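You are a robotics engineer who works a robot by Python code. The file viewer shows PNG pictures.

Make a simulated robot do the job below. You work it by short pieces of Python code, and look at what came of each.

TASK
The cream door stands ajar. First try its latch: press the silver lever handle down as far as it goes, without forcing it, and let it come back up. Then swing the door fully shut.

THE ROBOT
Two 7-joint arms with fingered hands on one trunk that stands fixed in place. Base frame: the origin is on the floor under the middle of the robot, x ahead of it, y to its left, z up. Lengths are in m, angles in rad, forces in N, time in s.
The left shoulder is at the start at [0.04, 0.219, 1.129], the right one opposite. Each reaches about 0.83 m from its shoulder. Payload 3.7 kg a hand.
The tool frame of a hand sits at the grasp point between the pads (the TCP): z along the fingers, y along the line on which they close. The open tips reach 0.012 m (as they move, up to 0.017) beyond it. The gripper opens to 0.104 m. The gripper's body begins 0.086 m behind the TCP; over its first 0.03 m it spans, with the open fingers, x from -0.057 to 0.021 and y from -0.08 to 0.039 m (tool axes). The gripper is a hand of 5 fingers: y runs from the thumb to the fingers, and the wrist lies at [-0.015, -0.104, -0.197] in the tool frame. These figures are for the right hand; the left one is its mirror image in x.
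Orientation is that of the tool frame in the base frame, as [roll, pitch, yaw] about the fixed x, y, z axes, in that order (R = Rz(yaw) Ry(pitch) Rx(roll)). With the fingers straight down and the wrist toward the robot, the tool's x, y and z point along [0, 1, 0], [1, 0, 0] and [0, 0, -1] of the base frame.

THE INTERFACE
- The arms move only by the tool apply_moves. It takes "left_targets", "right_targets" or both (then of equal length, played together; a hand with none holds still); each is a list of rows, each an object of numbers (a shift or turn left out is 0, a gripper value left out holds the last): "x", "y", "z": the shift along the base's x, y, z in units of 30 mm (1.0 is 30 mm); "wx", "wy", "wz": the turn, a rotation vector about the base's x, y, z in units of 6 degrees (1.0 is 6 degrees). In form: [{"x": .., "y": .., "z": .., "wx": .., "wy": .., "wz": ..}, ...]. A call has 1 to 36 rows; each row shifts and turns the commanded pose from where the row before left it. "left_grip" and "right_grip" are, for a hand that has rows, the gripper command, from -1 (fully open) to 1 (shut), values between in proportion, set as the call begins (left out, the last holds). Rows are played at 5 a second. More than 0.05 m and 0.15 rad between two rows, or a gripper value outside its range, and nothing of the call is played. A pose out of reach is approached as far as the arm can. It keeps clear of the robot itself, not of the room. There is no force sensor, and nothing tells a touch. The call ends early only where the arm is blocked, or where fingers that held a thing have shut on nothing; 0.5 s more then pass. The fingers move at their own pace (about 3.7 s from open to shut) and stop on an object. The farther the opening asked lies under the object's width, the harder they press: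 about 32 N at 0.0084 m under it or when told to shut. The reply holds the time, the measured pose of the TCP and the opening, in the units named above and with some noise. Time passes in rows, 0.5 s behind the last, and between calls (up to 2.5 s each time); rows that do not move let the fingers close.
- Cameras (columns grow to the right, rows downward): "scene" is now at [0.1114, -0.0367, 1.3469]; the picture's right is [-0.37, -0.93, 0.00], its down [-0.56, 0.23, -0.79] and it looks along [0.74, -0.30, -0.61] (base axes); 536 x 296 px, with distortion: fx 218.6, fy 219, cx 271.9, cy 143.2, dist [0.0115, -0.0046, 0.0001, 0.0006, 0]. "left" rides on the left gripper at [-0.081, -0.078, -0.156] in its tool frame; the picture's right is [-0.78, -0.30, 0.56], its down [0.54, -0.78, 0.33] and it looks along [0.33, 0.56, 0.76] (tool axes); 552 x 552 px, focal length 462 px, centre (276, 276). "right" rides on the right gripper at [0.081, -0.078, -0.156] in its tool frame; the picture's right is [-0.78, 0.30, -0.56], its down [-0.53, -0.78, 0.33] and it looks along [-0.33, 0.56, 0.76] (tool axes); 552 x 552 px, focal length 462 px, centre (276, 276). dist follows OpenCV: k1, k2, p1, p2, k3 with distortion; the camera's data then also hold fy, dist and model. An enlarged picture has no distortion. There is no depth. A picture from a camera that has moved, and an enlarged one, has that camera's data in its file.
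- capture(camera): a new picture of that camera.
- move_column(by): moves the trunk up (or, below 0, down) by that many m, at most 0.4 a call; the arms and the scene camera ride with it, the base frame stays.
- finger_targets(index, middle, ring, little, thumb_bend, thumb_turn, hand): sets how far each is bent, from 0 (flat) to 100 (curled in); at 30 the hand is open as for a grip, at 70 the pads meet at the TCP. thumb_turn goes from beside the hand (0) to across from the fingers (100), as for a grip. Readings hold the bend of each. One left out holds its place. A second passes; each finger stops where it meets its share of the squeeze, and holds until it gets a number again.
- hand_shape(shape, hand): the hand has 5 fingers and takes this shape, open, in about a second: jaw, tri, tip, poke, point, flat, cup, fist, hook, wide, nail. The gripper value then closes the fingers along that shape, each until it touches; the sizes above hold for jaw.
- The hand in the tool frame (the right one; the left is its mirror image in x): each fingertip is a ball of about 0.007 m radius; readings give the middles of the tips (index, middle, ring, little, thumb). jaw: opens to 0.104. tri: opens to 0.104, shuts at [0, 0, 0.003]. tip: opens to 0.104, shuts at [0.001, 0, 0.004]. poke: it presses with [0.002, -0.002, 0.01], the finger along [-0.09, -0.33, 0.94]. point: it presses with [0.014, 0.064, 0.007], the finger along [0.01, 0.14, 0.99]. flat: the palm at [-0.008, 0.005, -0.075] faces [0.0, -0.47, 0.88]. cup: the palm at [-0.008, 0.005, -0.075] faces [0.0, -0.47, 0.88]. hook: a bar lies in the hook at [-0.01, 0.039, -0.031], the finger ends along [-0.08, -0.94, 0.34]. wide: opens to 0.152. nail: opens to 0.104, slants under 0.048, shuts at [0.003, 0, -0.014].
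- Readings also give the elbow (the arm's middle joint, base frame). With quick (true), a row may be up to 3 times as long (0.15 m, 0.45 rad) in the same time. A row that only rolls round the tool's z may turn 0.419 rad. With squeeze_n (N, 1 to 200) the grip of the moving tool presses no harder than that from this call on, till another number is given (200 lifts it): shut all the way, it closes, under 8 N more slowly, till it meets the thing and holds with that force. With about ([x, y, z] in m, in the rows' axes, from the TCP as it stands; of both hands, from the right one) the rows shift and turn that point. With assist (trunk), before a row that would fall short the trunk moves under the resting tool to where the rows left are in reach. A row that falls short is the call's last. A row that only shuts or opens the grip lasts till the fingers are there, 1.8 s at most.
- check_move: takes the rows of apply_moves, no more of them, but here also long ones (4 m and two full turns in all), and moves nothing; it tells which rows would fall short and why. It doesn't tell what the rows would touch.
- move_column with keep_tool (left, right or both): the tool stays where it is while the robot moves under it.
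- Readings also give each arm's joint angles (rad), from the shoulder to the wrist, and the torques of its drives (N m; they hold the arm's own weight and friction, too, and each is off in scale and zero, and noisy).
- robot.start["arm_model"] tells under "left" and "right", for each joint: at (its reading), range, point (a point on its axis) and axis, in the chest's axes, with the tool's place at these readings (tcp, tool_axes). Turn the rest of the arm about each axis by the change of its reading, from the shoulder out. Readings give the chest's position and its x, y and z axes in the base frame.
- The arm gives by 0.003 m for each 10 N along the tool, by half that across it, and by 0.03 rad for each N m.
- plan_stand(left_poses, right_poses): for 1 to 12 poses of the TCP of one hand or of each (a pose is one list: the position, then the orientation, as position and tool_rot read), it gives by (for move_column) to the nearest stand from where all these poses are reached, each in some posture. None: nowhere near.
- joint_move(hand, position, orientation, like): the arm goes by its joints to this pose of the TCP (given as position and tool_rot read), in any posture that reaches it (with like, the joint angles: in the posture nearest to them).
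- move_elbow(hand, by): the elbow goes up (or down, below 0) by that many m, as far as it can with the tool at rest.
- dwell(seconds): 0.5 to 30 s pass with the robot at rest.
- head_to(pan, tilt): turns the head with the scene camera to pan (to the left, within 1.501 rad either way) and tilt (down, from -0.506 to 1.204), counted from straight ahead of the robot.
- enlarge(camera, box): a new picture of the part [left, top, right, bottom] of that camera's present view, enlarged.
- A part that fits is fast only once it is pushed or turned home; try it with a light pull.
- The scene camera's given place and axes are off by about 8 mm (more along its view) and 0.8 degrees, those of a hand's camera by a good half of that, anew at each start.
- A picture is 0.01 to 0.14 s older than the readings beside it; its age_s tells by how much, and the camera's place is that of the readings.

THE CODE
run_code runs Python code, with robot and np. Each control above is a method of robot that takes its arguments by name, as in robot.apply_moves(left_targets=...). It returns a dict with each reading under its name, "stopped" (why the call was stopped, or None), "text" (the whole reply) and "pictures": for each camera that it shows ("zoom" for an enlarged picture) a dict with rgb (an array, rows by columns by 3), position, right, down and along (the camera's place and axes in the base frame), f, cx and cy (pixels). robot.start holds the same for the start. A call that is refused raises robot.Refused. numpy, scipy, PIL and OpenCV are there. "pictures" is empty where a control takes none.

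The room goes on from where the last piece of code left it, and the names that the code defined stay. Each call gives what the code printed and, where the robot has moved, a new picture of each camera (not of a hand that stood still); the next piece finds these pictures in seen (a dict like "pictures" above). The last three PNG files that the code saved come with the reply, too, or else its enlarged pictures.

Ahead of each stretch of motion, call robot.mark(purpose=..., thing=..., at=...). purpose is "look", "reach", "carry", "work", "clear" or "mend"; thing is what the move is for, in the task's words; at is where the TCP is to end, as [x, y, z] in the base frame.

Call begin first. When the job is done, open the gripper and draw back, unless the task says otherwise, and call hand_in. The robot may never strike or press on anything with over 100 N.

Request:
begin()

```text
The code runs in /workdir/runs/start0.
t: 0.0
left_position: [0.5589, 0.0998, 1.2347]
left_tool_rot: [-3.14, 0.0, 1.57]
left_finger_gap: 0.1036
left_shape: jaw
left_bend: [30.0, 30.0, 30.0, 30.0, 30.0, 97.0]
left_fingertips: [[-0.0059, 0.0579, 0.003], [0.0107, 0.0588, 0.0038], [0.0276, 0.06, -0.0001], [0.0434, 0.0565, -0.019], [0.0006, -0.0582, 0.0019]]
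left_joint angles: [2.128, 0.377, -1.421, 1.215, 1.452, -1.649, 0.827]
left_joint torques: [13.97, -1.16, 3.75, -0.82, -0.43, 0.76, -0.03]
left_elbow: [0.2935, 0.317, 1.2914]
right_position: [0.5264, -0.267, 1.1937]
right_tool_rot: [-3.14, 0.001, 1.571]
right_finger_gap: 0.1037
right_shape: jaw
right_bend: [30.0, 30.0, 30.0, 30.0, 30.0, 97.0]
right_fingertips: [[0.0052, 0.0579, 0.0026], [-0.0107, 0.0597, 0.0029], [-0.0282, 0.059, 0.0], [-0.0428, 0.0573, -0.0191], [-0.0004, -0.06, 0.0023]]
right_joint angles: [1.822, 0.801, -1.03, 1.545, -1.857, 1.803, -2.506]
right_joint torques: [14.8, -2.0, 5.14, -0.71, -0.39, -0.58, 0.09]
right_elbow: [0.2616, -0.4356, 1.1972]
trunk travel left (down, up): [-0.366, 0.106]
chest position: [0.0024, -0.0016, 1.1288]
chest axes: [[1.0, -0.0002, -0.0025], [0.0002, 1.0, 0.0008], [0.0025, -0.0008, 1.0]]
head pan, tilt: [-0.384, 0.651]
at 0 s; pictures: scene, right, left
```

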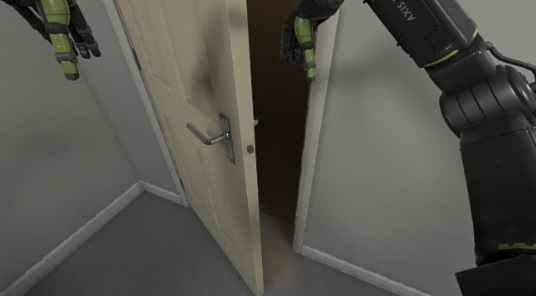

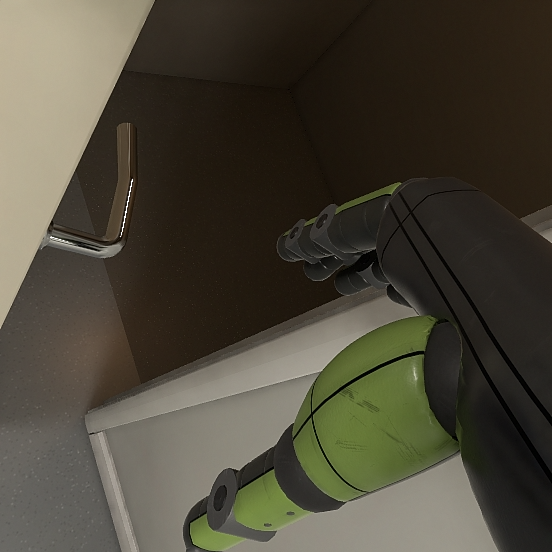

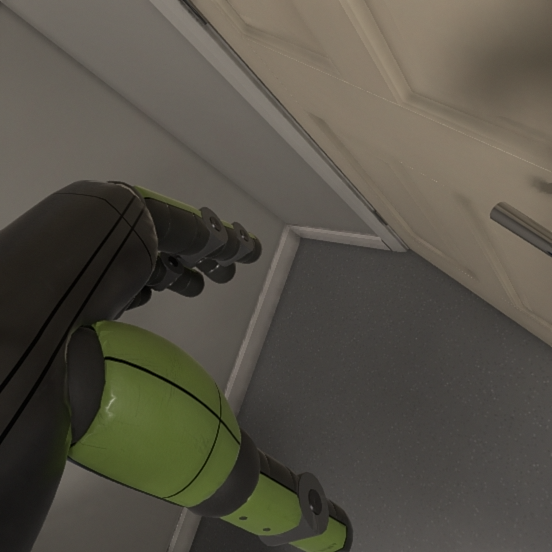

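```python
import numpy as np, json
from PIL import Image
S=robot.start
print(S.keys())
print(S['arm_model'])
for k,p in S['pictures'].items():
    print(k,{a:(b if a!='rgb' else b.shape) for a,b in p.items()})
z1=robot.enlarge(camera='scene',box=[170,90,280,180])
print({a:(b if a!='rgb' else b.shape) for a,b in z1['pictures']['zoom'].items()})
z2=robot.enlarge(camera='scene',box=[100,0,400,296])
```

```text
dict_keys(['stopped', 'text', 't', 'left_position', 'left_tool_rot', 'left_finger_gap', 'left_shape', 'left_bend', 'left_fingertips', 'left_joint angles', 'left_joint torques', 'left_elbow', 'right_position', 'right_tool_rot', 'right_finger_gap', 'right_shape', 'right_bend', 'right_fingertips', 'right_joint angles', 'right_joint torques', 'right_elbow', 'trunk travel left (down, up)', 'chest position', 'chest axes', 'head pan, tilt', 'pictures', 'arm_model'])
{'left': {'at': [2.12668, 0.37717, -1.42105, 1.21475, 1.45124, -1.64881, 0.82676], 'range': [[-1.15192, 2.96706], [-0.40143, 2.56563], [-2.56563, 2.56563], [0.03491, 2.51327], [-2.86234, 2.86234], [-2.00713, 2.00713], [-3.00197, 3.00197]], 'point': [[0.0372, 0.1516, 0.0006], [0.0372, 0.2201, 0.0005], [0.1123, 0.2552, 0.0473], [0.2919, 0.3186, 0.1631], [0.351, 0.2633, 0.2143], [0.4486, 0.1174, 0.3082], [0.4819, 0.1173, 0.2644]], 'axis': [[0.0, -1.0, 0.0008], [-0.5298, 0.0007, 0.8481], [-0.7885, -0.3687, -0.4923], [0.5705, -0.1393, -0.8094], [-0.4902, 0.7329, -0.4717], [-0.5862, -0.6777, -0.4439], [-0.6048, 0.0015, 0.7964]], 'slides': [False, False, False, False, False, False, False], 'tcp': [0.5538, 0.102, 0.1113], 'tool_axes': [[0.0004, 1.0, -0.0017], [1.0, -0.0004, 0.0037], [0.0037, -0.0017, -1.0]]}, 'right': {'at': [1.82125, 0.80128, -1.03009, 1.54462, -1.85738, 1.8024, -2.50629], 'range': [[-1.15192, 2.96706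], [-0.40143, 2.56563], [-2.56563, 2.56563], [0.03491, 2.51327], [-2.86234, 2.86234], [-2.00713, 2.00713], [-3.00197, 3.00197]], 'point': [[0.0372, -0.1497, 0.0008], [0.0372, -0.2182, 0.0009], [0.1013, -0.2865, 0.0175], [0.2602, -0.4341, 0.0693], [0.3189, -0.3946, 0.134], [0.4154, -0.2795, 0.2646], [0.4487, -0.2795, 0.2208]], 'axis': [[0.0, -1.0, 0.0008], [0.2502, -0.0008, -0.9682], [0.6736, -0.7182, 0.1747], [-0.5725, -0.3575, 0.7378], [0.4849, 0.578, 0.6563], [-0.4724, 0.8047, -0.3597], [0.605, -0.0007, -0.7962]], 'slides': [False, False, False, False, False, False, False], 'tcp': [0.5207, -0.2647, 0.0678], 'tool_axes': [[0.0001, 1.0, -0.0008], [1.0, -0.0001, 0.004], [0.004, -0.0008, -1.0]]}}
scene {'position': array([ 0.1114, -0.0367,  1.3469]), 'right': array([-3.748e-01, -9.271e-01,  2.000e-04]), 'down': array([-0.5639,  0.2278, -0.7938]), 'along': array([ 0.7359, -0.2976, -0.6082]), 'f': 218.6, 'cx': 271.9, 'cy': 143.2, 'fy': 219.0, 'dist': array([ 0.0115, -0.0046,  0.0001,  0.0006,  0.    ]), 'model': 'radial', 'age_s': 0.047, 'rgb': (296, 536, 3)}
right {'position': array([ 0.4495, -0.1848,  1.3494]), 'right': array([ 0.2956, -0.7769,  0.556 ]), 'down': array([-0.7767, -0.5343, -0.3337]), 'along': array([ 0.5562, -0.3331, -0.7613]), 'f': 461.7, 'cx': 276.0, 'cy': 276.0, 'age_s': 0.026, 'rgb': (552, 552, 3)}
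left {'position': array([0.4826, 0.018 , 1.3922]), 'right': array([-0.2949, -0.7765, -0.5567]), 'down': array([-0.7768,  0.5342, -0.3335]), 'along': array([ 0.5563,  0.3341, -0.7609]), 'f': 461.7, 'cx': 276.0, 'cy': 276.0, 'age_s': 0.017, 'rgb': (552, 552, 3)}
{'position': array([ 0.1114, -0.0367,  1.3469]), 'right': array([-3.748e-01, -9.271e-01,  2.000e-04]), 'down': array([-0.5639,  0.2278, -0.7938]), 'along': array([ 0.7359, -0.2976, -0.6082]), 'f': 714.8, 'cx': 421.0, 'cy': 173.3, 'age_s': 0.047, 'rgb': (294, 536, 3)}
at 0 s; pictures: 002_zoom.png, 003_zoom.png
```

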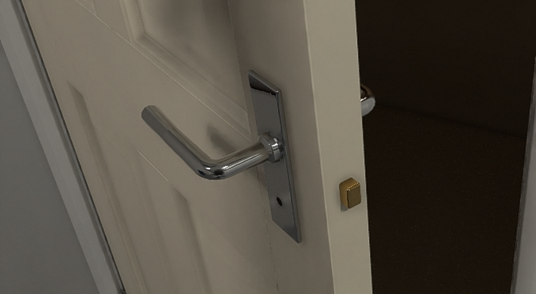

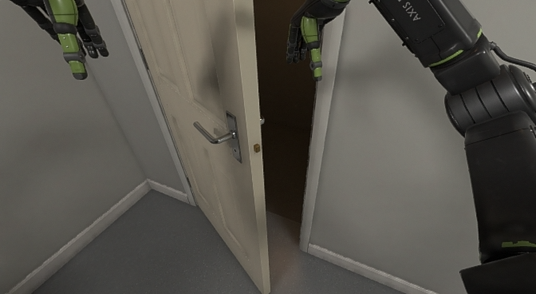

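```python
import cv2
def ray(p,u,v):
    f=p['f'];fy=p.get('fy',f)
    if 'dist' in p and p['dist'] is not None:
        K=np.array([[f,0,p['cx']],[0,fy,p['cy']],[0,0,1]])
        x,y=cv2.undistortPoints(np.array([[[u,v]]],float),K,np.array(p['dist'],float))[0,0]
    else: x,y=(u-p['cx'])/f,(v-p['cy'])/fy
    d=np.array(p['along'])+x*np.array(p['right'])+y*np.array(p['down'])
    return np.array(p['position']),d/np.linalg.norm(d)
def onz(p,u,v,z=0):
    o,d=ray(p,u,v);return o+d*(z-o[2])/d[2]
def proj(p,X):
    q=np.array(X)-p['position'];z=q@p['along']
    return np.array([p['cx']+p['f']*(q@p['right'])/z,p['cy']+p.get('fy',p['f'])*(q@p['down'])/z])
def tri(*rs):
    A=np.zeros((3,3));b=np.zeros(3)
    for o,d in rs:
        M=np.eye(3)-np.outer(d,d);A+=M;b+=M@o
    X=np.linalg.solve(A,b)
    return X,[np.linalg.norm(np.cross(X-o,d)) for o,d in rs]
def sv(p,name,sc=1,gain=1):
    a=p['rgb'] if isinstance(p,dict) else p
    a=np.clip(a.astype(float)*gain,0,255).astype(np.uint8)
    im=Image.fromarray(a);im=im.resize((int(im.width*sc),int(im.height*sc)),Image.LANCZOS);im.save(name)
np.set_printoptions(precision=4,suppress=True)
P=S['pictures']
for n,uv in dict(hingeBottom=(190,207),free=(256,294),jamb=(297,252),wallR=(425,296),corner=(141,189),wallL=(14,296)).items():
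    print(n,onz(P['scene'],*uv))
Z={}
Z['s']=robot.enlarge(camera='scene',box=[180,110,270,165])['pictures']['zoom']
Z['l']=robot.enlarge(camera='left',box=[452,170,552,270])['pictures']['zoom']
Z['r']=robot.enlarge(camera='right',box=[0,100,180,280])['pictures']['zoom']
sv(Z['s'],'a.png',2,1.5);sv(Z['l'],'b.png',1,1.3);sv(Z['r'],'c.png',1,1.3)
for k in Z: print(Z[k]['rgb'].shape)
```

```text
hingeBottom [ 1.2546  0.1486 -0.    ]
free [ 0.5516 -0.1233  0.    ]
jamb [ 0.6679 -0.4278  0.    ]
wallR [ 0.2106 -0.9486  0.    ]
corner [1.5774 0.4916 0.    ]
wallL [1.023  1.0676 0.    ]
(294, 536, 3)
(552, 552, 3)
(552, 552, 3)
at 0 s; pictures: a.png, b.png, c.png
```

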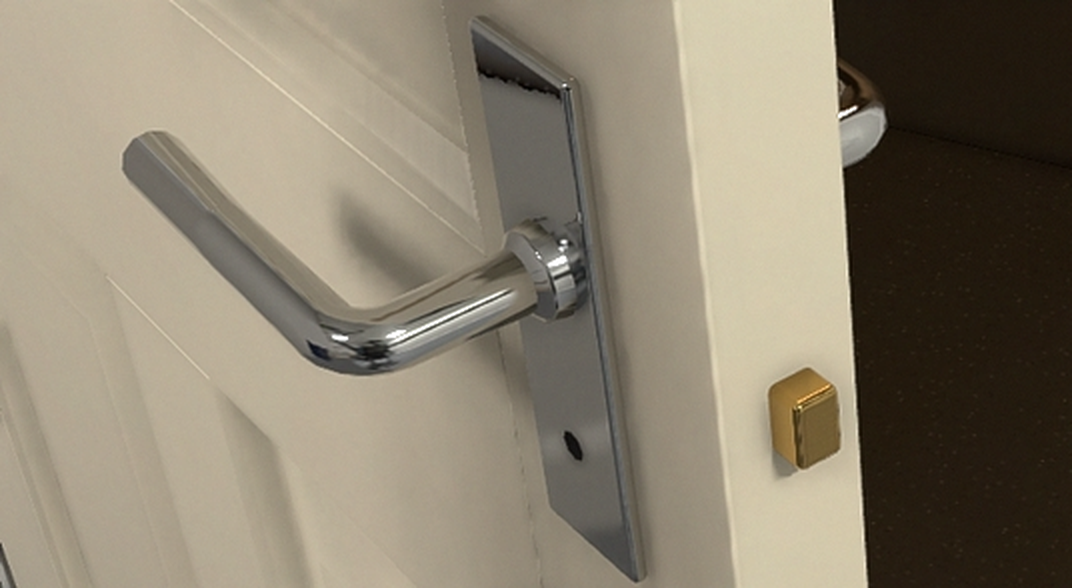

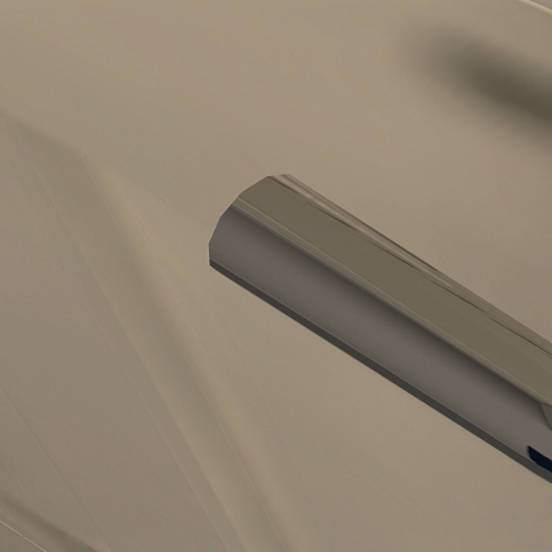

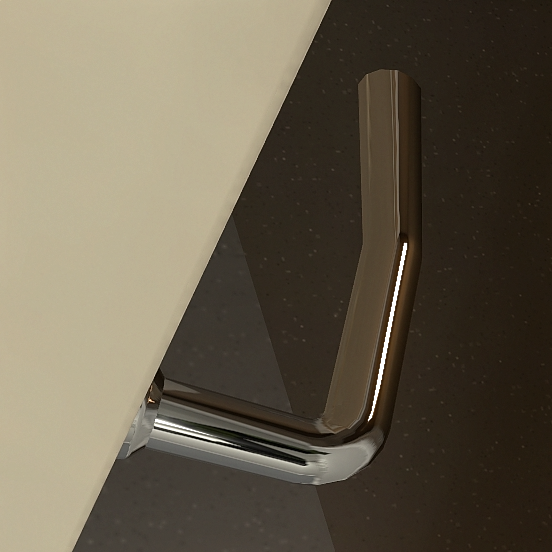

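```python
tip,e=tri(ray(Z['s'],144/2,153/2),ray(Z['l'],246,218));print(tip,e)
for n,uv in dict(kink=(225,238),corner=(350,350),rose=(535,275),latch=(818,430),far=(862,120)).items():
    print(n,onz(Z['s'],uv[0]/2,uv[1]/2,tip[2]))
for n,uv in dict(tip=(390,78),kink=(392,250),corner=(355,455),rose=(155,410)).items():
    print('far',n,onz(Z['r'],uv[0],uv[1],tip[2]))
Z['f']=robot.enlarge(camera='scene',box=[170,186,350,296])['pictures']['zoom']
Z['h']=robot.enlarge(camera='left',box=[330,160,552,382])['pictures']['zoom']
Z['j']=robot.enlarge(camera='right',box=[0,280,272,552])['pictures']['zoom']
sv(Z['f'],'a.png',2,1.8);sv(Z['h'],'b.png',1.5,1.6);sv(Z['j'],'c.png',1.5,1.5)
```

```text
[ 0.6841 -0.0198  1.0153] [np.float64(0.006033652272295796), np.float64(0.006033652272295697)]
kink [ 0.6327 -0.0291  1.0153]
corner [ 0.5743 -0.0507  1.0153]
rose [ 0.588  -0.0974  1.0153]
latch [ 0.5051 -0.1432  1.0153]
far [ 0.6261 -0.1944  1.0153]
far tip [ 0.7364 -0.148   1.0153]
far kink [ 0.6873 -0.175   1.0153]
far corner [ 0.6284 -0.1961  1.0153]
far rose [ 0.6105 -0.1531  1.0153]
at 0 s; pictures: a.png, b.png, c.png
```

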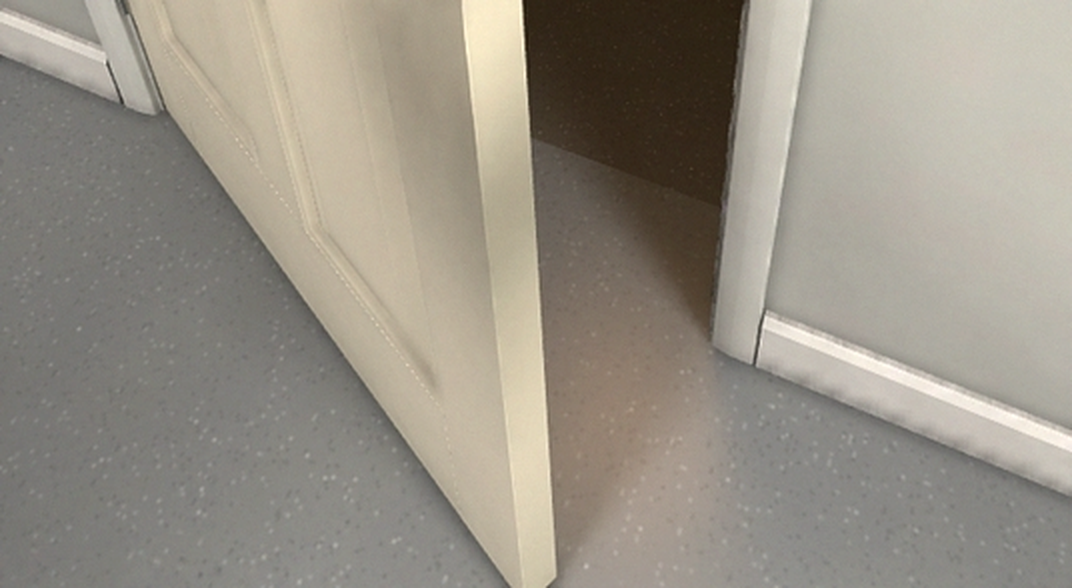

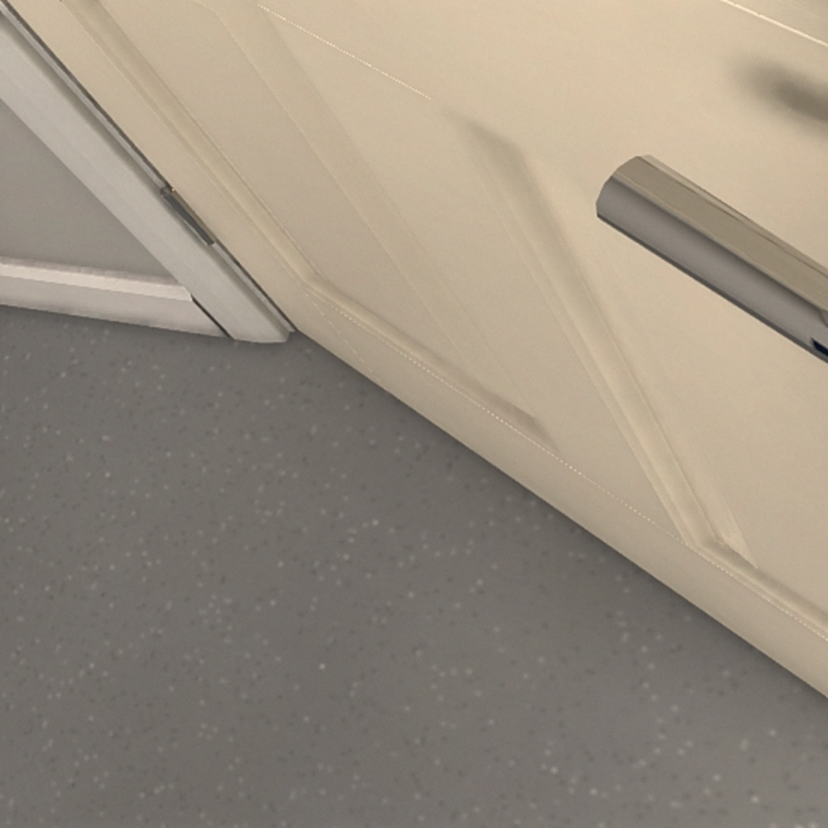

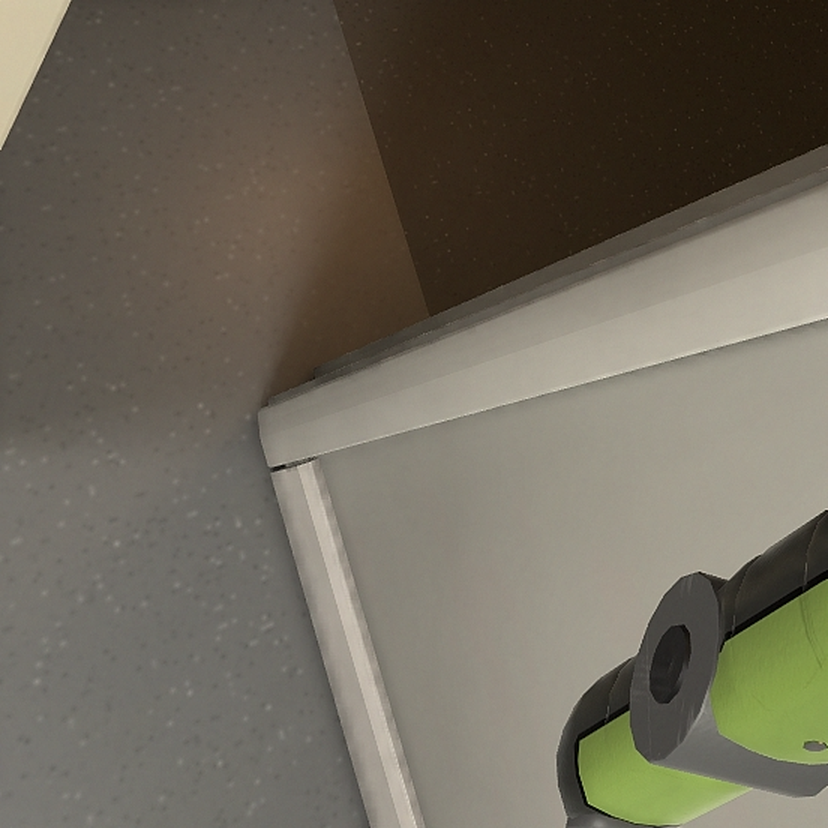

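```python
for n,uv,z in [('hinge door foot',(165,112),0.008),('free near',(517,592),0.008),('foot mid',(340,350),.008),('free far',(556,577),0.008),('archL in',(152,116),0),('archL out',(122,103),0),('archR in',(712,346),0),('archR out',(755,365),0),('skR',(1070,497),0),('skL',(0,56),0),('thr1',(535,137),0),('thr2',(718,207),0)]:
    print('scene',n,onz(Z['f'],uv[0]/2,uv[1]/2,z))
for n,uv,z in [('hinge door foot',(297,329),0.008),('foot',(827,697),0.008),('archL in',(285,342),0),('archL out',(230,338),0),('skL',(0,303),0)]:
    print('left',n,onz(Z['h'],uv[0]/1.5,uv[1]/1.5,z))
for n,uv,z in [('archR in',(259,409),0),('archR out',(270,467),0),('skR',(369,827),0),('thr1',(335,0),0),('thr2',(430,315),0),('jamb',(268,403),0),('stop',(315,372),0)]:
    print('right',n,onz(Z['j'],uv[0]/1.5,uv[1]/1.5,z))
# vertical edges
def az(p,u,v):
    o,d=ray(p,u,v);return np.degrees(np.arctan2(d[1],d[0]))
print('scene near edge az',az(Z['s'],673/2,0),az(Z['s'],735/2,587/2),az(Z['f'],463/2,0),az(Z['f'],521/2,580/2))
print('scene far edge az',az(Z['s'],833/2,0),az(Z['s'],867/2,587/2),az(Z['f'],521/2,0),az(Z['f'],556/2,577/2))
print('right edge az',az(Z['r'],331,0),az(Z['r'],72,552),az(P['right'],154,0),az(P['right'],0,329))
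print('left hinge az',az(Z['h'],167/1.5,192/1.5),az(Z['h'],210/1.5,241/1.5),az(P['left'],190,7),az(P['left'],207,23))
Z['t']=robot.enlarge(camera='scene',box=[110,0,340,140])['pictures']['zoom']
sv(Z['t'],'a.png',2,1.8);sv(P['right'],'b.png',1.5,1.5);sv(P['left'],'c.png',1.5,1.5)
```

```text
scene hinge door foot [1.2458 0.1418 0.008 ]
scene free near [ 0.5352 -0.1206  0.008 ]
scene foot mid [ 0.8357 -0.0101  0.008 ]
scene free far [ 0.5329 -0.1604  0.008 ]
scene archL in [1.2525 0.1599 0.    ]
scene archL out [1.2901 0.1962 0.    ]
scene archR in [ 0.6843 -0.4075  0.    ]
scene archR out [ 0.6466 -0.4431  0.    ]
scene skR [ 0.4024 -0.6834  0.    ]
scene skL [1.4402 0.3519 0.    ]
scene thr1 [ 1.0255 -0.3126  0.    ]
scene thr2 [ 0.8405 -0.4933  0.    ]
left hinge door foot [1.2771 0.1365 0.008 ]
left foot [ 0.7982 -0.0396  0.008 ]
left archL in [1.277 0.152 0.   ]
left archL out [1.3114 0.192  0.    ]
left skL [ 1.4912  0.371  -0.    ]
right archR in [ 0.6984 -0.3975  0.    ]
right archR out [ 0.6598 -0.4302  0.    ]
right skR [ 0.4418 -0.6456  0.    ]
right thr1 [ 1.07   -0.2667  0.    ]
right thr2 [ 0.8393 -0.4958  0.    ]
right jamb [ 0.706  -0.4018  0.    ]
right stop [ 0.7467 -0.4252  0.    ]
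scene near edge az -12.063215946836905 -12.04606518313435 -12.222653103641791 -11.87292016491253
scene far edge az -16.40915554119983 -16.378317270848196 -16.334474906581107 -16.36044585587859
right edge az 11.634757736580452 12.664433687293164 11.491592698171853 13.553508307370807
left hinge az 8.817096808767543 8.854412982512285 8.94768913069437 8.722474912694985
at 0 s; pictures: a.png, b.png, c.png
```

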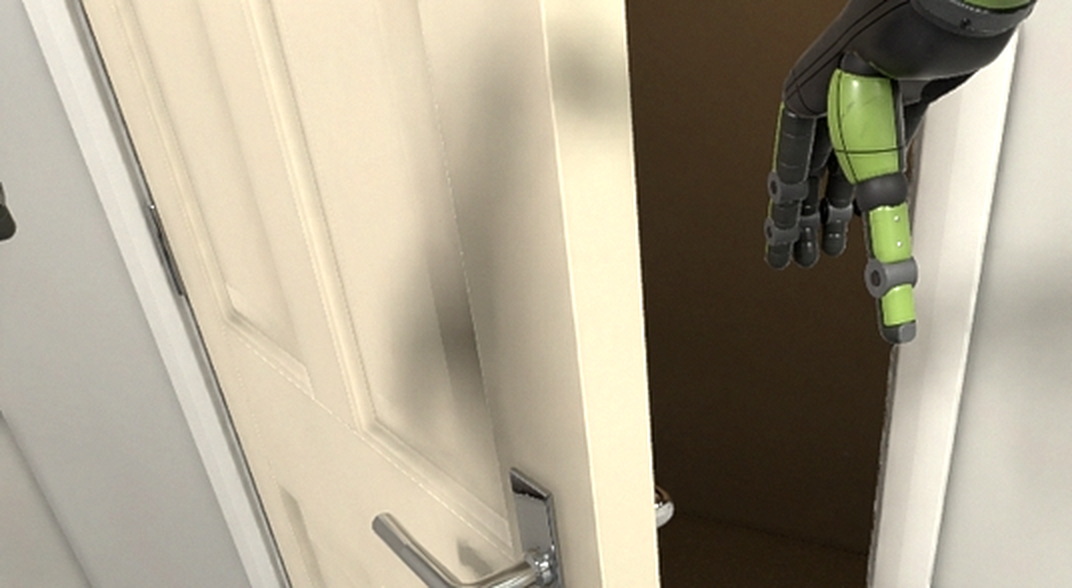

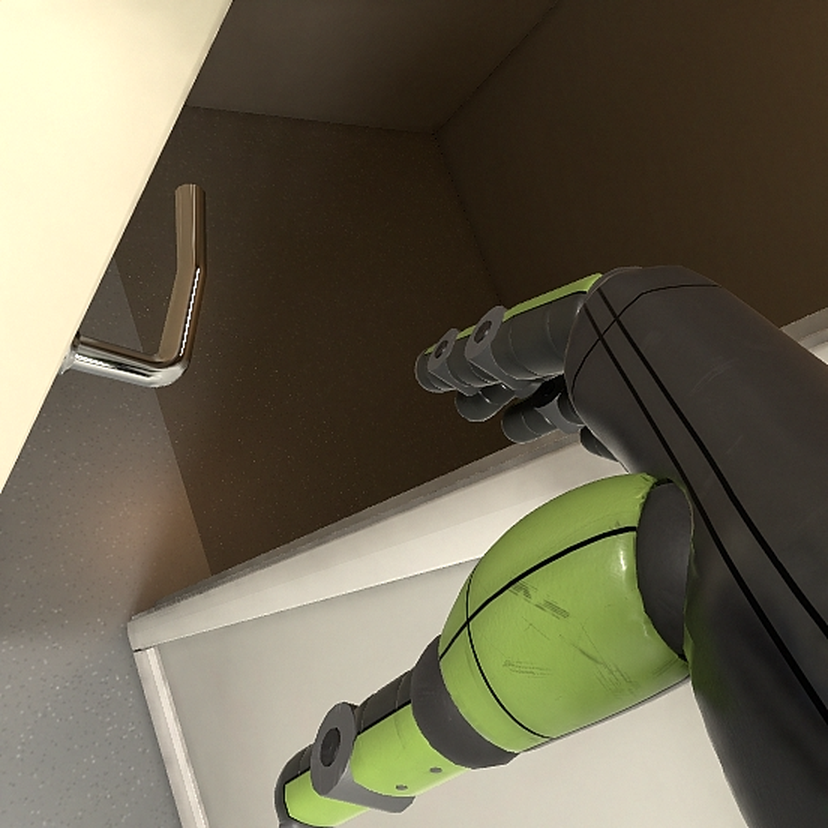

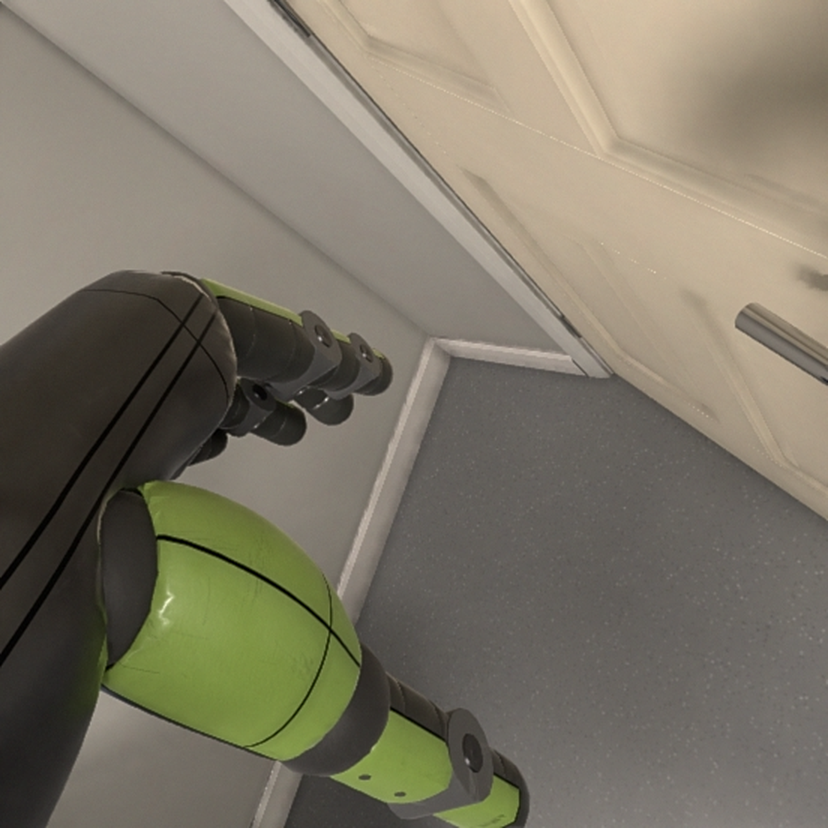

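```python
from scipy.spatial.transform import Rotation as Rot
def Rof(r): return Rot.from_euler('xyz',r).as_matrix()
def tips(st,h): return np.array(st[h+'_position'])+np.array(st[h+'_fingertips'])@Rof(st[h+'_tool_rot']).T
def overlay(p,pts,name,sc=2,gain=1.6,rad=0.007):
    a=np.clip(p['rgb'].astype(float)*gain,0,255).astype(np.uint8)
    a=cv2.resize(a,None,fx=sc,fy=sc,interpolation=cv2.INTER_CUBIC)
    for X in pts:
        uv=proj(p,X)*sc;z=(X-p['position'])@p['along']
        cv2.circle(a,(int(uv[0]),int(uv[1])),max(1,int(p['f']*rad/z*sc)),(255,0,0),1)
    if name: Image.fromarray(a).save(name)
    return a
Z['sr']=robot.enlarge(camera='scene',box=[250,30,350,85])['pictures']['zoom']
Z['sl']=robot.enlarge(camera='scene',box=[30,30,130,85])['pictures']['zoom']
a=overlay(Z['sr'],tips(S,'right'),None,2,2.5);b=overlay(Z['sl'],tips(S,'left'),None,2,2)
Image.fromarray(np.vstack([a,b])).save('a.png')
overlay(P['right'],tips(S,'right'),'b.png',2,2);overlay(P['left'],tips(S,'left'),'c.png',2,1.6)
for k,h in [('sr','right'),('sl','left')]: print([proj(Z[k],X)*2 for X in tips(S,h)])
for h in ['right','left']: print([proj(P[h],X)*2 for X in tips(S,h)])
```

```text
[array([379.9542, 315.3322]), array([442.071 , 306.0854]), array([515.3186, 284.4703]), array([584.9188, 188.4809]), array([681.7191, 493.5622])]
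[array([779.3568, 254.0619]), array([669.8237, 267.9724]), array([541.8076, 252.8351]), array([355.637, 145.714]), array([552.14  , 478.5759])]
[array([600.3836, 507.3274]), array([650.6016, 537.7643]), array([709.2487, 573.5969]), array([806.793 , 585.9785]), array([ 442.5941, 1043.9382])]
[array([514.2988, 509.7736]), array([464.1037, 545.0024]), array([403.134 , 572.0649]), array([304.7988, 593.1987]), array([ 664.3791, 1035.2033])]
at 0 s; pictures: a.png, b.png, c.png
```

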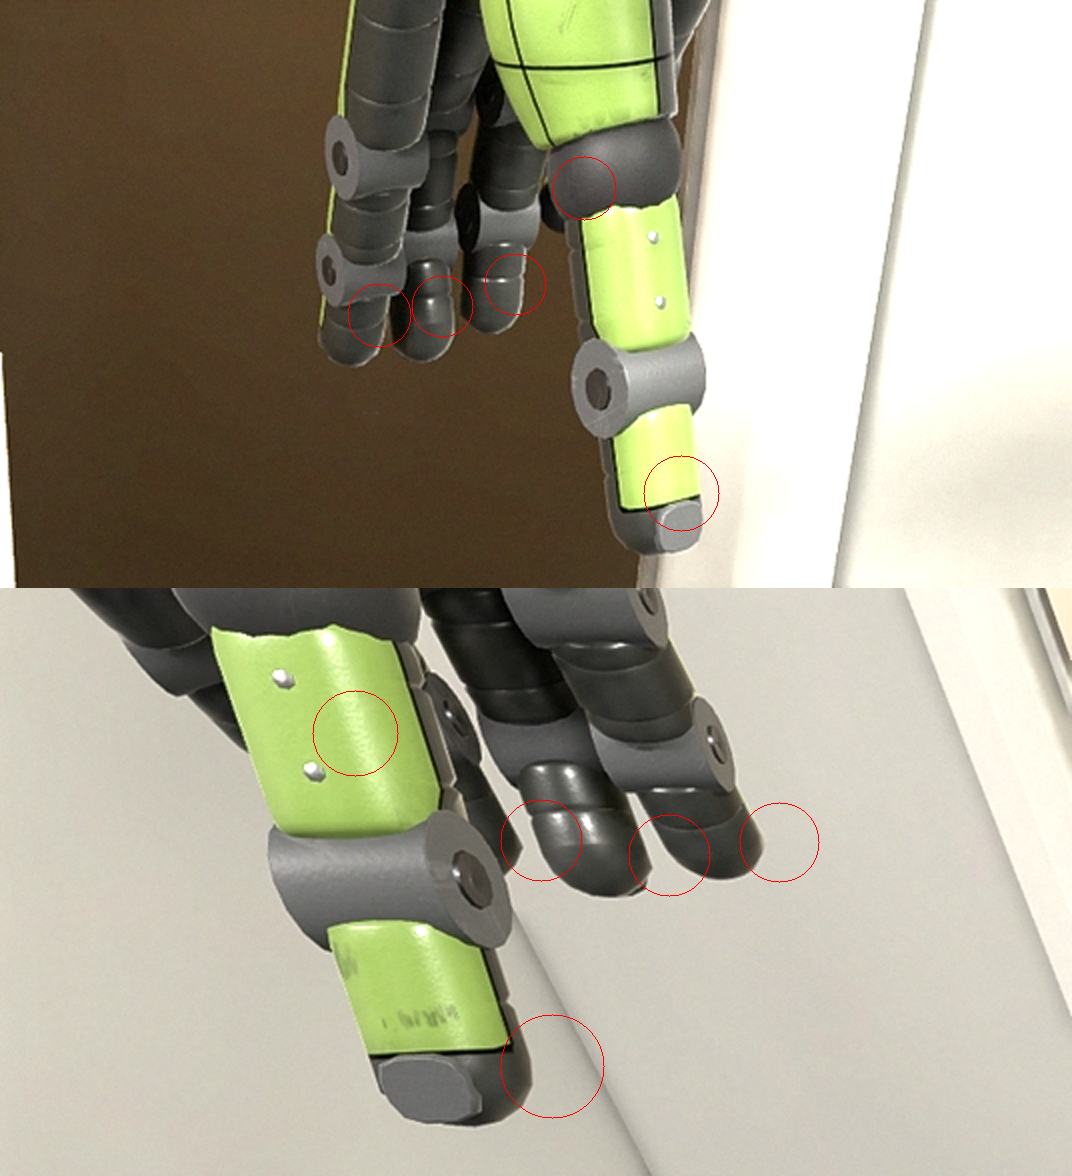

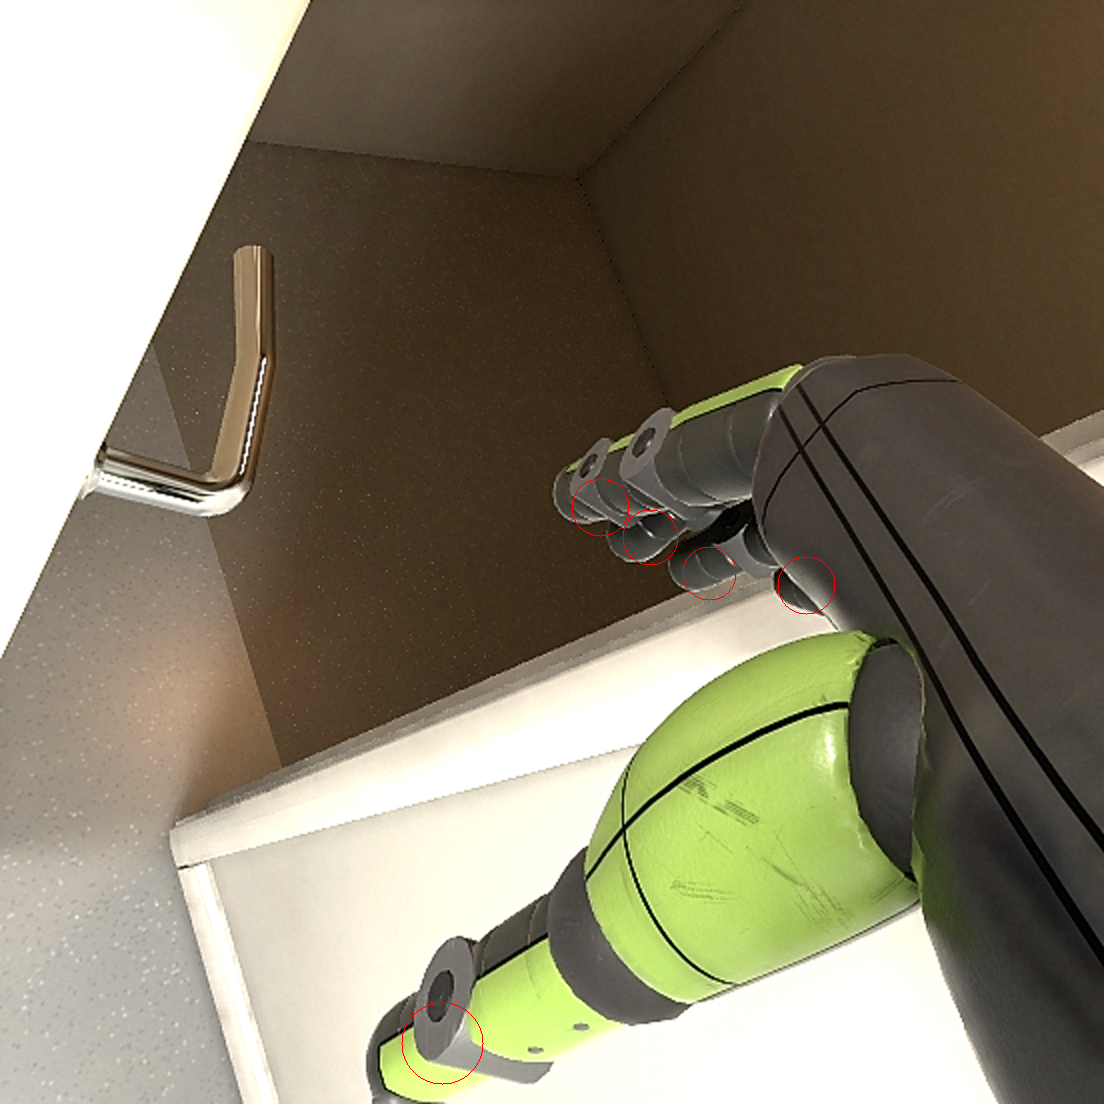

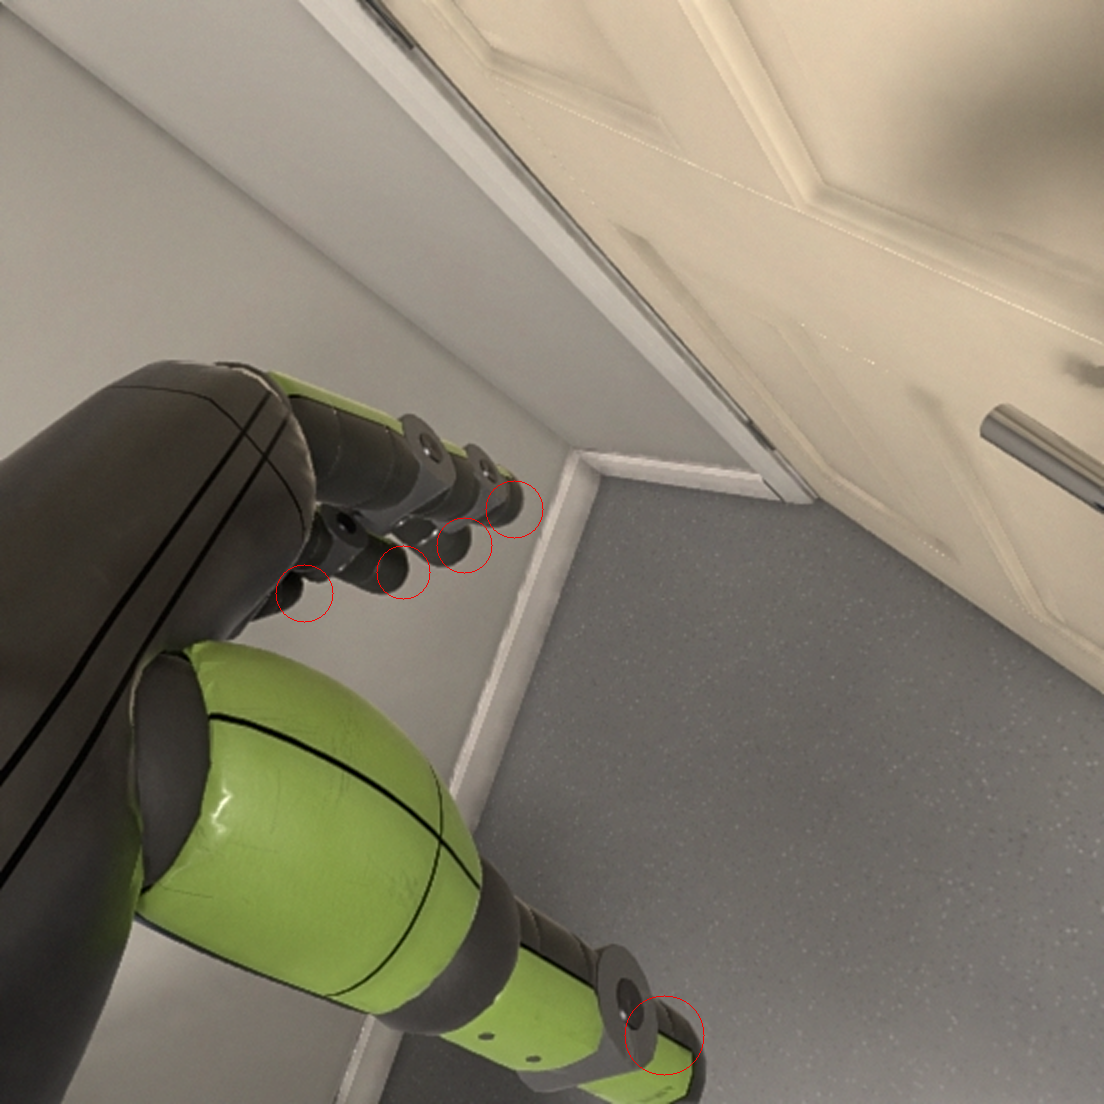

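```python
from scipy.optimize import least_squares
UP=np.array([0,0,1.])
def corr(p,c):
    M=np.array([p['right'],p['down'],p['along']]).T
    M2=M@Rot.from_rotvec(c[3:6]).as_matrix()
    q=dict(p);q['position']=np.array(p['position'])+M@c[:3];q['right'],q['down'],q['along']=M2.T
    return q
names='Hx Hy a w W T b h s k t ti oL oR wo gap'.split()
g0=dict(Hx=1.26,Hy=.14,a=np.radians(20.2),w=np.radians(44.8),W=.76,T=.036,b=.70,h=1.015,s=.06,k=.06,t=.112,ti=.01,oL=.05,oR=.83,wo=.015,gap=.008)
def DP(g,u,v,z,a=None):
    a=g['a'] if a is None else a
    d=np.array([np.cos(a),np.sin(a),0]);n=np.array([-np.sin(a),np.cos(a),0])
    return np.array([g['Hx'],g['Hy'],z])-u*d+v*n
OBS=[] # (cam, pic, uv, fn->point or (p1,p2), sigma m)
def add(cam,p,uv,sc,fn,sig): OBS.append((cam,p,np.array(uv)/sc,fn,sig))
tr,tl=tips(S,'right'),tips(S,'left')
for i,uv in enumerate([(350,335),(423,331),(493,303)]): add('scene',Z['sr'],uv,2,lambda g,i=i:tr[i],.0015)
for i,uv in enumerate([(722,250),(608,266),(482,250)]): add('scene',Z['sl'],uv,2,lambda g,i=i:tl[i],.0015)
for i,uv in enumerate([(582,494),(634,534),(694,566)]): add('right',P['right'],uv,2,lambda g,i=i:tr[i],.0015)
for i,uv in enumerate([(495,498),(444,540),(382,567)]): add('left',P['left'],uv,2,lambda g,i=i:tl[i],.0015)
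ftip=lambda g:DP(g,g['b']-g['t'],g['s']-g['ti'],g['h'])
fkink=lambda g:DP(g,g['b']-g['k'],g['s'],g['h'])
fcor=lambda g:DP(g,g['b'],g['s'],g['h'])
frose=lambda g:DP(g,g['b'],0,g['h'])
add('scene',Z['s'],(146,156),2,ftip,.001);add('left',Z['l'],(250,222),1,ftip,.001)
add('scene',Z['s'],(217,228),2,fkink,.002)
add('scene',Z['s'],(290,296),2,lambda g:(fkink(g),fcor(g)),.001)
add('scene',Z['s'],(420,326),2,lambda g:(frose(g),fcor(g)),.001)
add('scene',Z['s'],(510,287),2,lambda g:(frose(g),fcor(g)),.001)
add('left',Z['l'],(520,398),1,lambda g:(fkink(g),ftip(g)),.001)
add('scene',Z['s'],(803,413),2,lambda g:DP(g,g['W'],-g['T']/2,g['h']),.003)
add('right',Z['r'],(390,88),1,lambda g:DP(g,g['b']-g['t'],-g['T']-g['s']+g['ti'],g['h']),.001)
add('right',Z['r'],(392,252),1,lambda g:DP(g,g['b']-g['k'],-g['T']-g['s'],g['h']),.001)
add('right',Z['r'],(364,400),1,lambda g:(DP(g,g['b']-g['k'],-g['T']-g['s'],g['h']),DP(g,g['b'],-g['T']-g['s'],g['h'])),.001)
add('right',Z['r'],(300,447),1,lambda g:(frose(g),fcor(g)),.001)
add('right',Z['r'],(175,417),1,lambda g:(frose(g),fcor(g)),.001)
vl=lambda u,v:(lambda g:(DP(g,u(g),v(g),0),DP(g,u(g),v(g),1)))
ne=vl(lambda g:g['W'],lambda g:0);fe=vl(lambda g:g['W'],lambda g:-g['T']);he=vl(lambda g:0,lambda g:0.004)
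for p,uv in [(Z['s'],(673,0)),(Z['s'],(735,587)),(Z['f'],(463,0)),(Z['f'],(521,580)),(Z['t'],(540,0))]: add('scene',p,uv,2,ne,.0015)
for p,uv in [(Z['s'],(833,0)),(Z['s'],(867,587)),(Z['f'],(521,0)),(Z['f'],(556,577)),(Z['t'],(624,0))]: add('scene',p,uv,2,fe,.0015)
for p,uv in [(Z['r'],(331,0)),(Z['r'],(72,552)),(P['right'],(155,0)),(P['right'],(0,329))]: add('right',p,uv,1,fe,.0015)
for p,uv in [(Z['h'],(167/1.5,192/1.5)),(Z['h'],(210/1.5,241/1.5)),(P['left'],(205,23))]: add('left',p,uv,1,he,.003)
for uv in [(153,207),(183,292)]: add('scene',Z['t'],uv,2,he,.003)
foot=lambda g:(DP(g,0,0,g['gap']),DP(g,1,0,g['gap']))
for uv in [(165,112),(340,350),(511,586)]: add('scene',Z['f'],uv,2,foot,.003)
for uv in [(297,329),(827,697)]: add('left',Z['h'],uv,1.5,foot,.003)
add('scene',Z['f'],(556,577),2,lambda g:DP(g,g['W'],-g['T'],g['gap']),.003)
aL=lambda g:DP(g,-g['oL'],g['wo'],0,g['w']);aR=lambda g:DP(g,g['oR'],g['wo'],0,g['w']);wl=lambda g:(aL(g),aR(g))
add('scene',Z['f'],(122,103),2,aL,.003);add('left',Z['h'],(230,338),1.5,aL,.003)
add('scene',Z['f'],(755,365),2,aR,.003);add('right',Z['j'],(270,467),1.5,aR,.003)
add('scene',Z['f'],(1070,497),2,wl,.003);add('scene',Z['f'],(0,56),2,wl,.003);add('left',Z['h'],(0,303),1.5,wl,.003);add('right',Z['j'],(369,827),1.5,wl,.003)
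cams=['scene','left','right']
sig={'scene':np.array([.006,.006,.01,.01,.01,.01]),'left':np.array([.004,.004,.006,.006,.006,.006])};sig['right']=sig['left']
def unpack(x): return dict(zip(names,x)),{c:x[len(names)+6*i:len(names)+6*i+6] for i,c in enumerate(cams)}
def res(x):
    g,C=unpack(x);r=[]
    for cam,p,uv,fn,s in OBS:
        o,d=ray(corr(p,C[cam]),*uv);X=fn(g)
        if isinstance(X,tuple):
            m=np.cross(d,X[1]-X[0]);r.append((X[0]-o)@m/np.linalg.norm(m)/s)
        else: r+=list(np.cross(X-o,d)/s)
    for c in cams: r+=list(C[c]/sig[c])
    r.append((g['gap']-.008)/.003)
    return np.array(r)
def fit():
    global G,C
    o=least_squares(res,np.r_[[g0[k] for k in names],np.zeros(18)])
    G,C=unpack(o.x);sd=np.sqrt(np.diag(np.linalg.inv(o.jac.T@o.jac)))
    print('cost',o.cost,len(o.fun),'max',np.abs(o.fun).max())
    print({k:(round(float(G[k]),4),round(float(s),4)) for k,s in zip(names,sd)},np.degrees([G['a'],G['w']]));print(C)
    print('rose',frose(G),'corner',fcor(G),'kink',fkink(G),'tip',ftip(G))
fit()
```

```text
cost 33.963905574143475 123 max 4.9160084672860425
{'Hx': (1.2651, 0.0137), 'Hy': (0.1358, 0.0039), 'a': (0.3527, 0.0047), 'w': (0.7871, 0.0044), 'W': (0.7832, 0.0136), 'T': (0.0388, 0.0011), 'b': (0.7184, 0.0132), 'h': (1.0186, 0.0018), 's': (0.058, 0.0009), 'k': (0.0634, 0.0014), 't': (0.1142, 0.0013), 'ti': (0.0052, 0.0008), 'oL': (0.0643, 0.0113), 'oR': (0.8432, 0.0118), 'wo': (0.0137, 0.007), 'gap': (0.0085, 0.0029)} [20.2108 45.0976]
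{'scene': array([ 0.009 , -0.0016,  0.0066,  0.0066, -0.005 , -0.0044]), 'left': array([ 0.0029,  0.001 ,  0.0089, -0.0031,  0.0027,  0.0024]), 'right': array([ 0.0025,  0.0015,  0.0038, -0.003 ,  0.0081, -0.0086])}
rose [ 0.5909 -0.1124  1.0186] corner [ 0.5709 -0.058   1.0186] kink [ 0.6304 -0.0361  1.0186] tip [ 0.6799 -0.0235  1.0186]
at 0 s; pictures: none, as the robot has not moved
```

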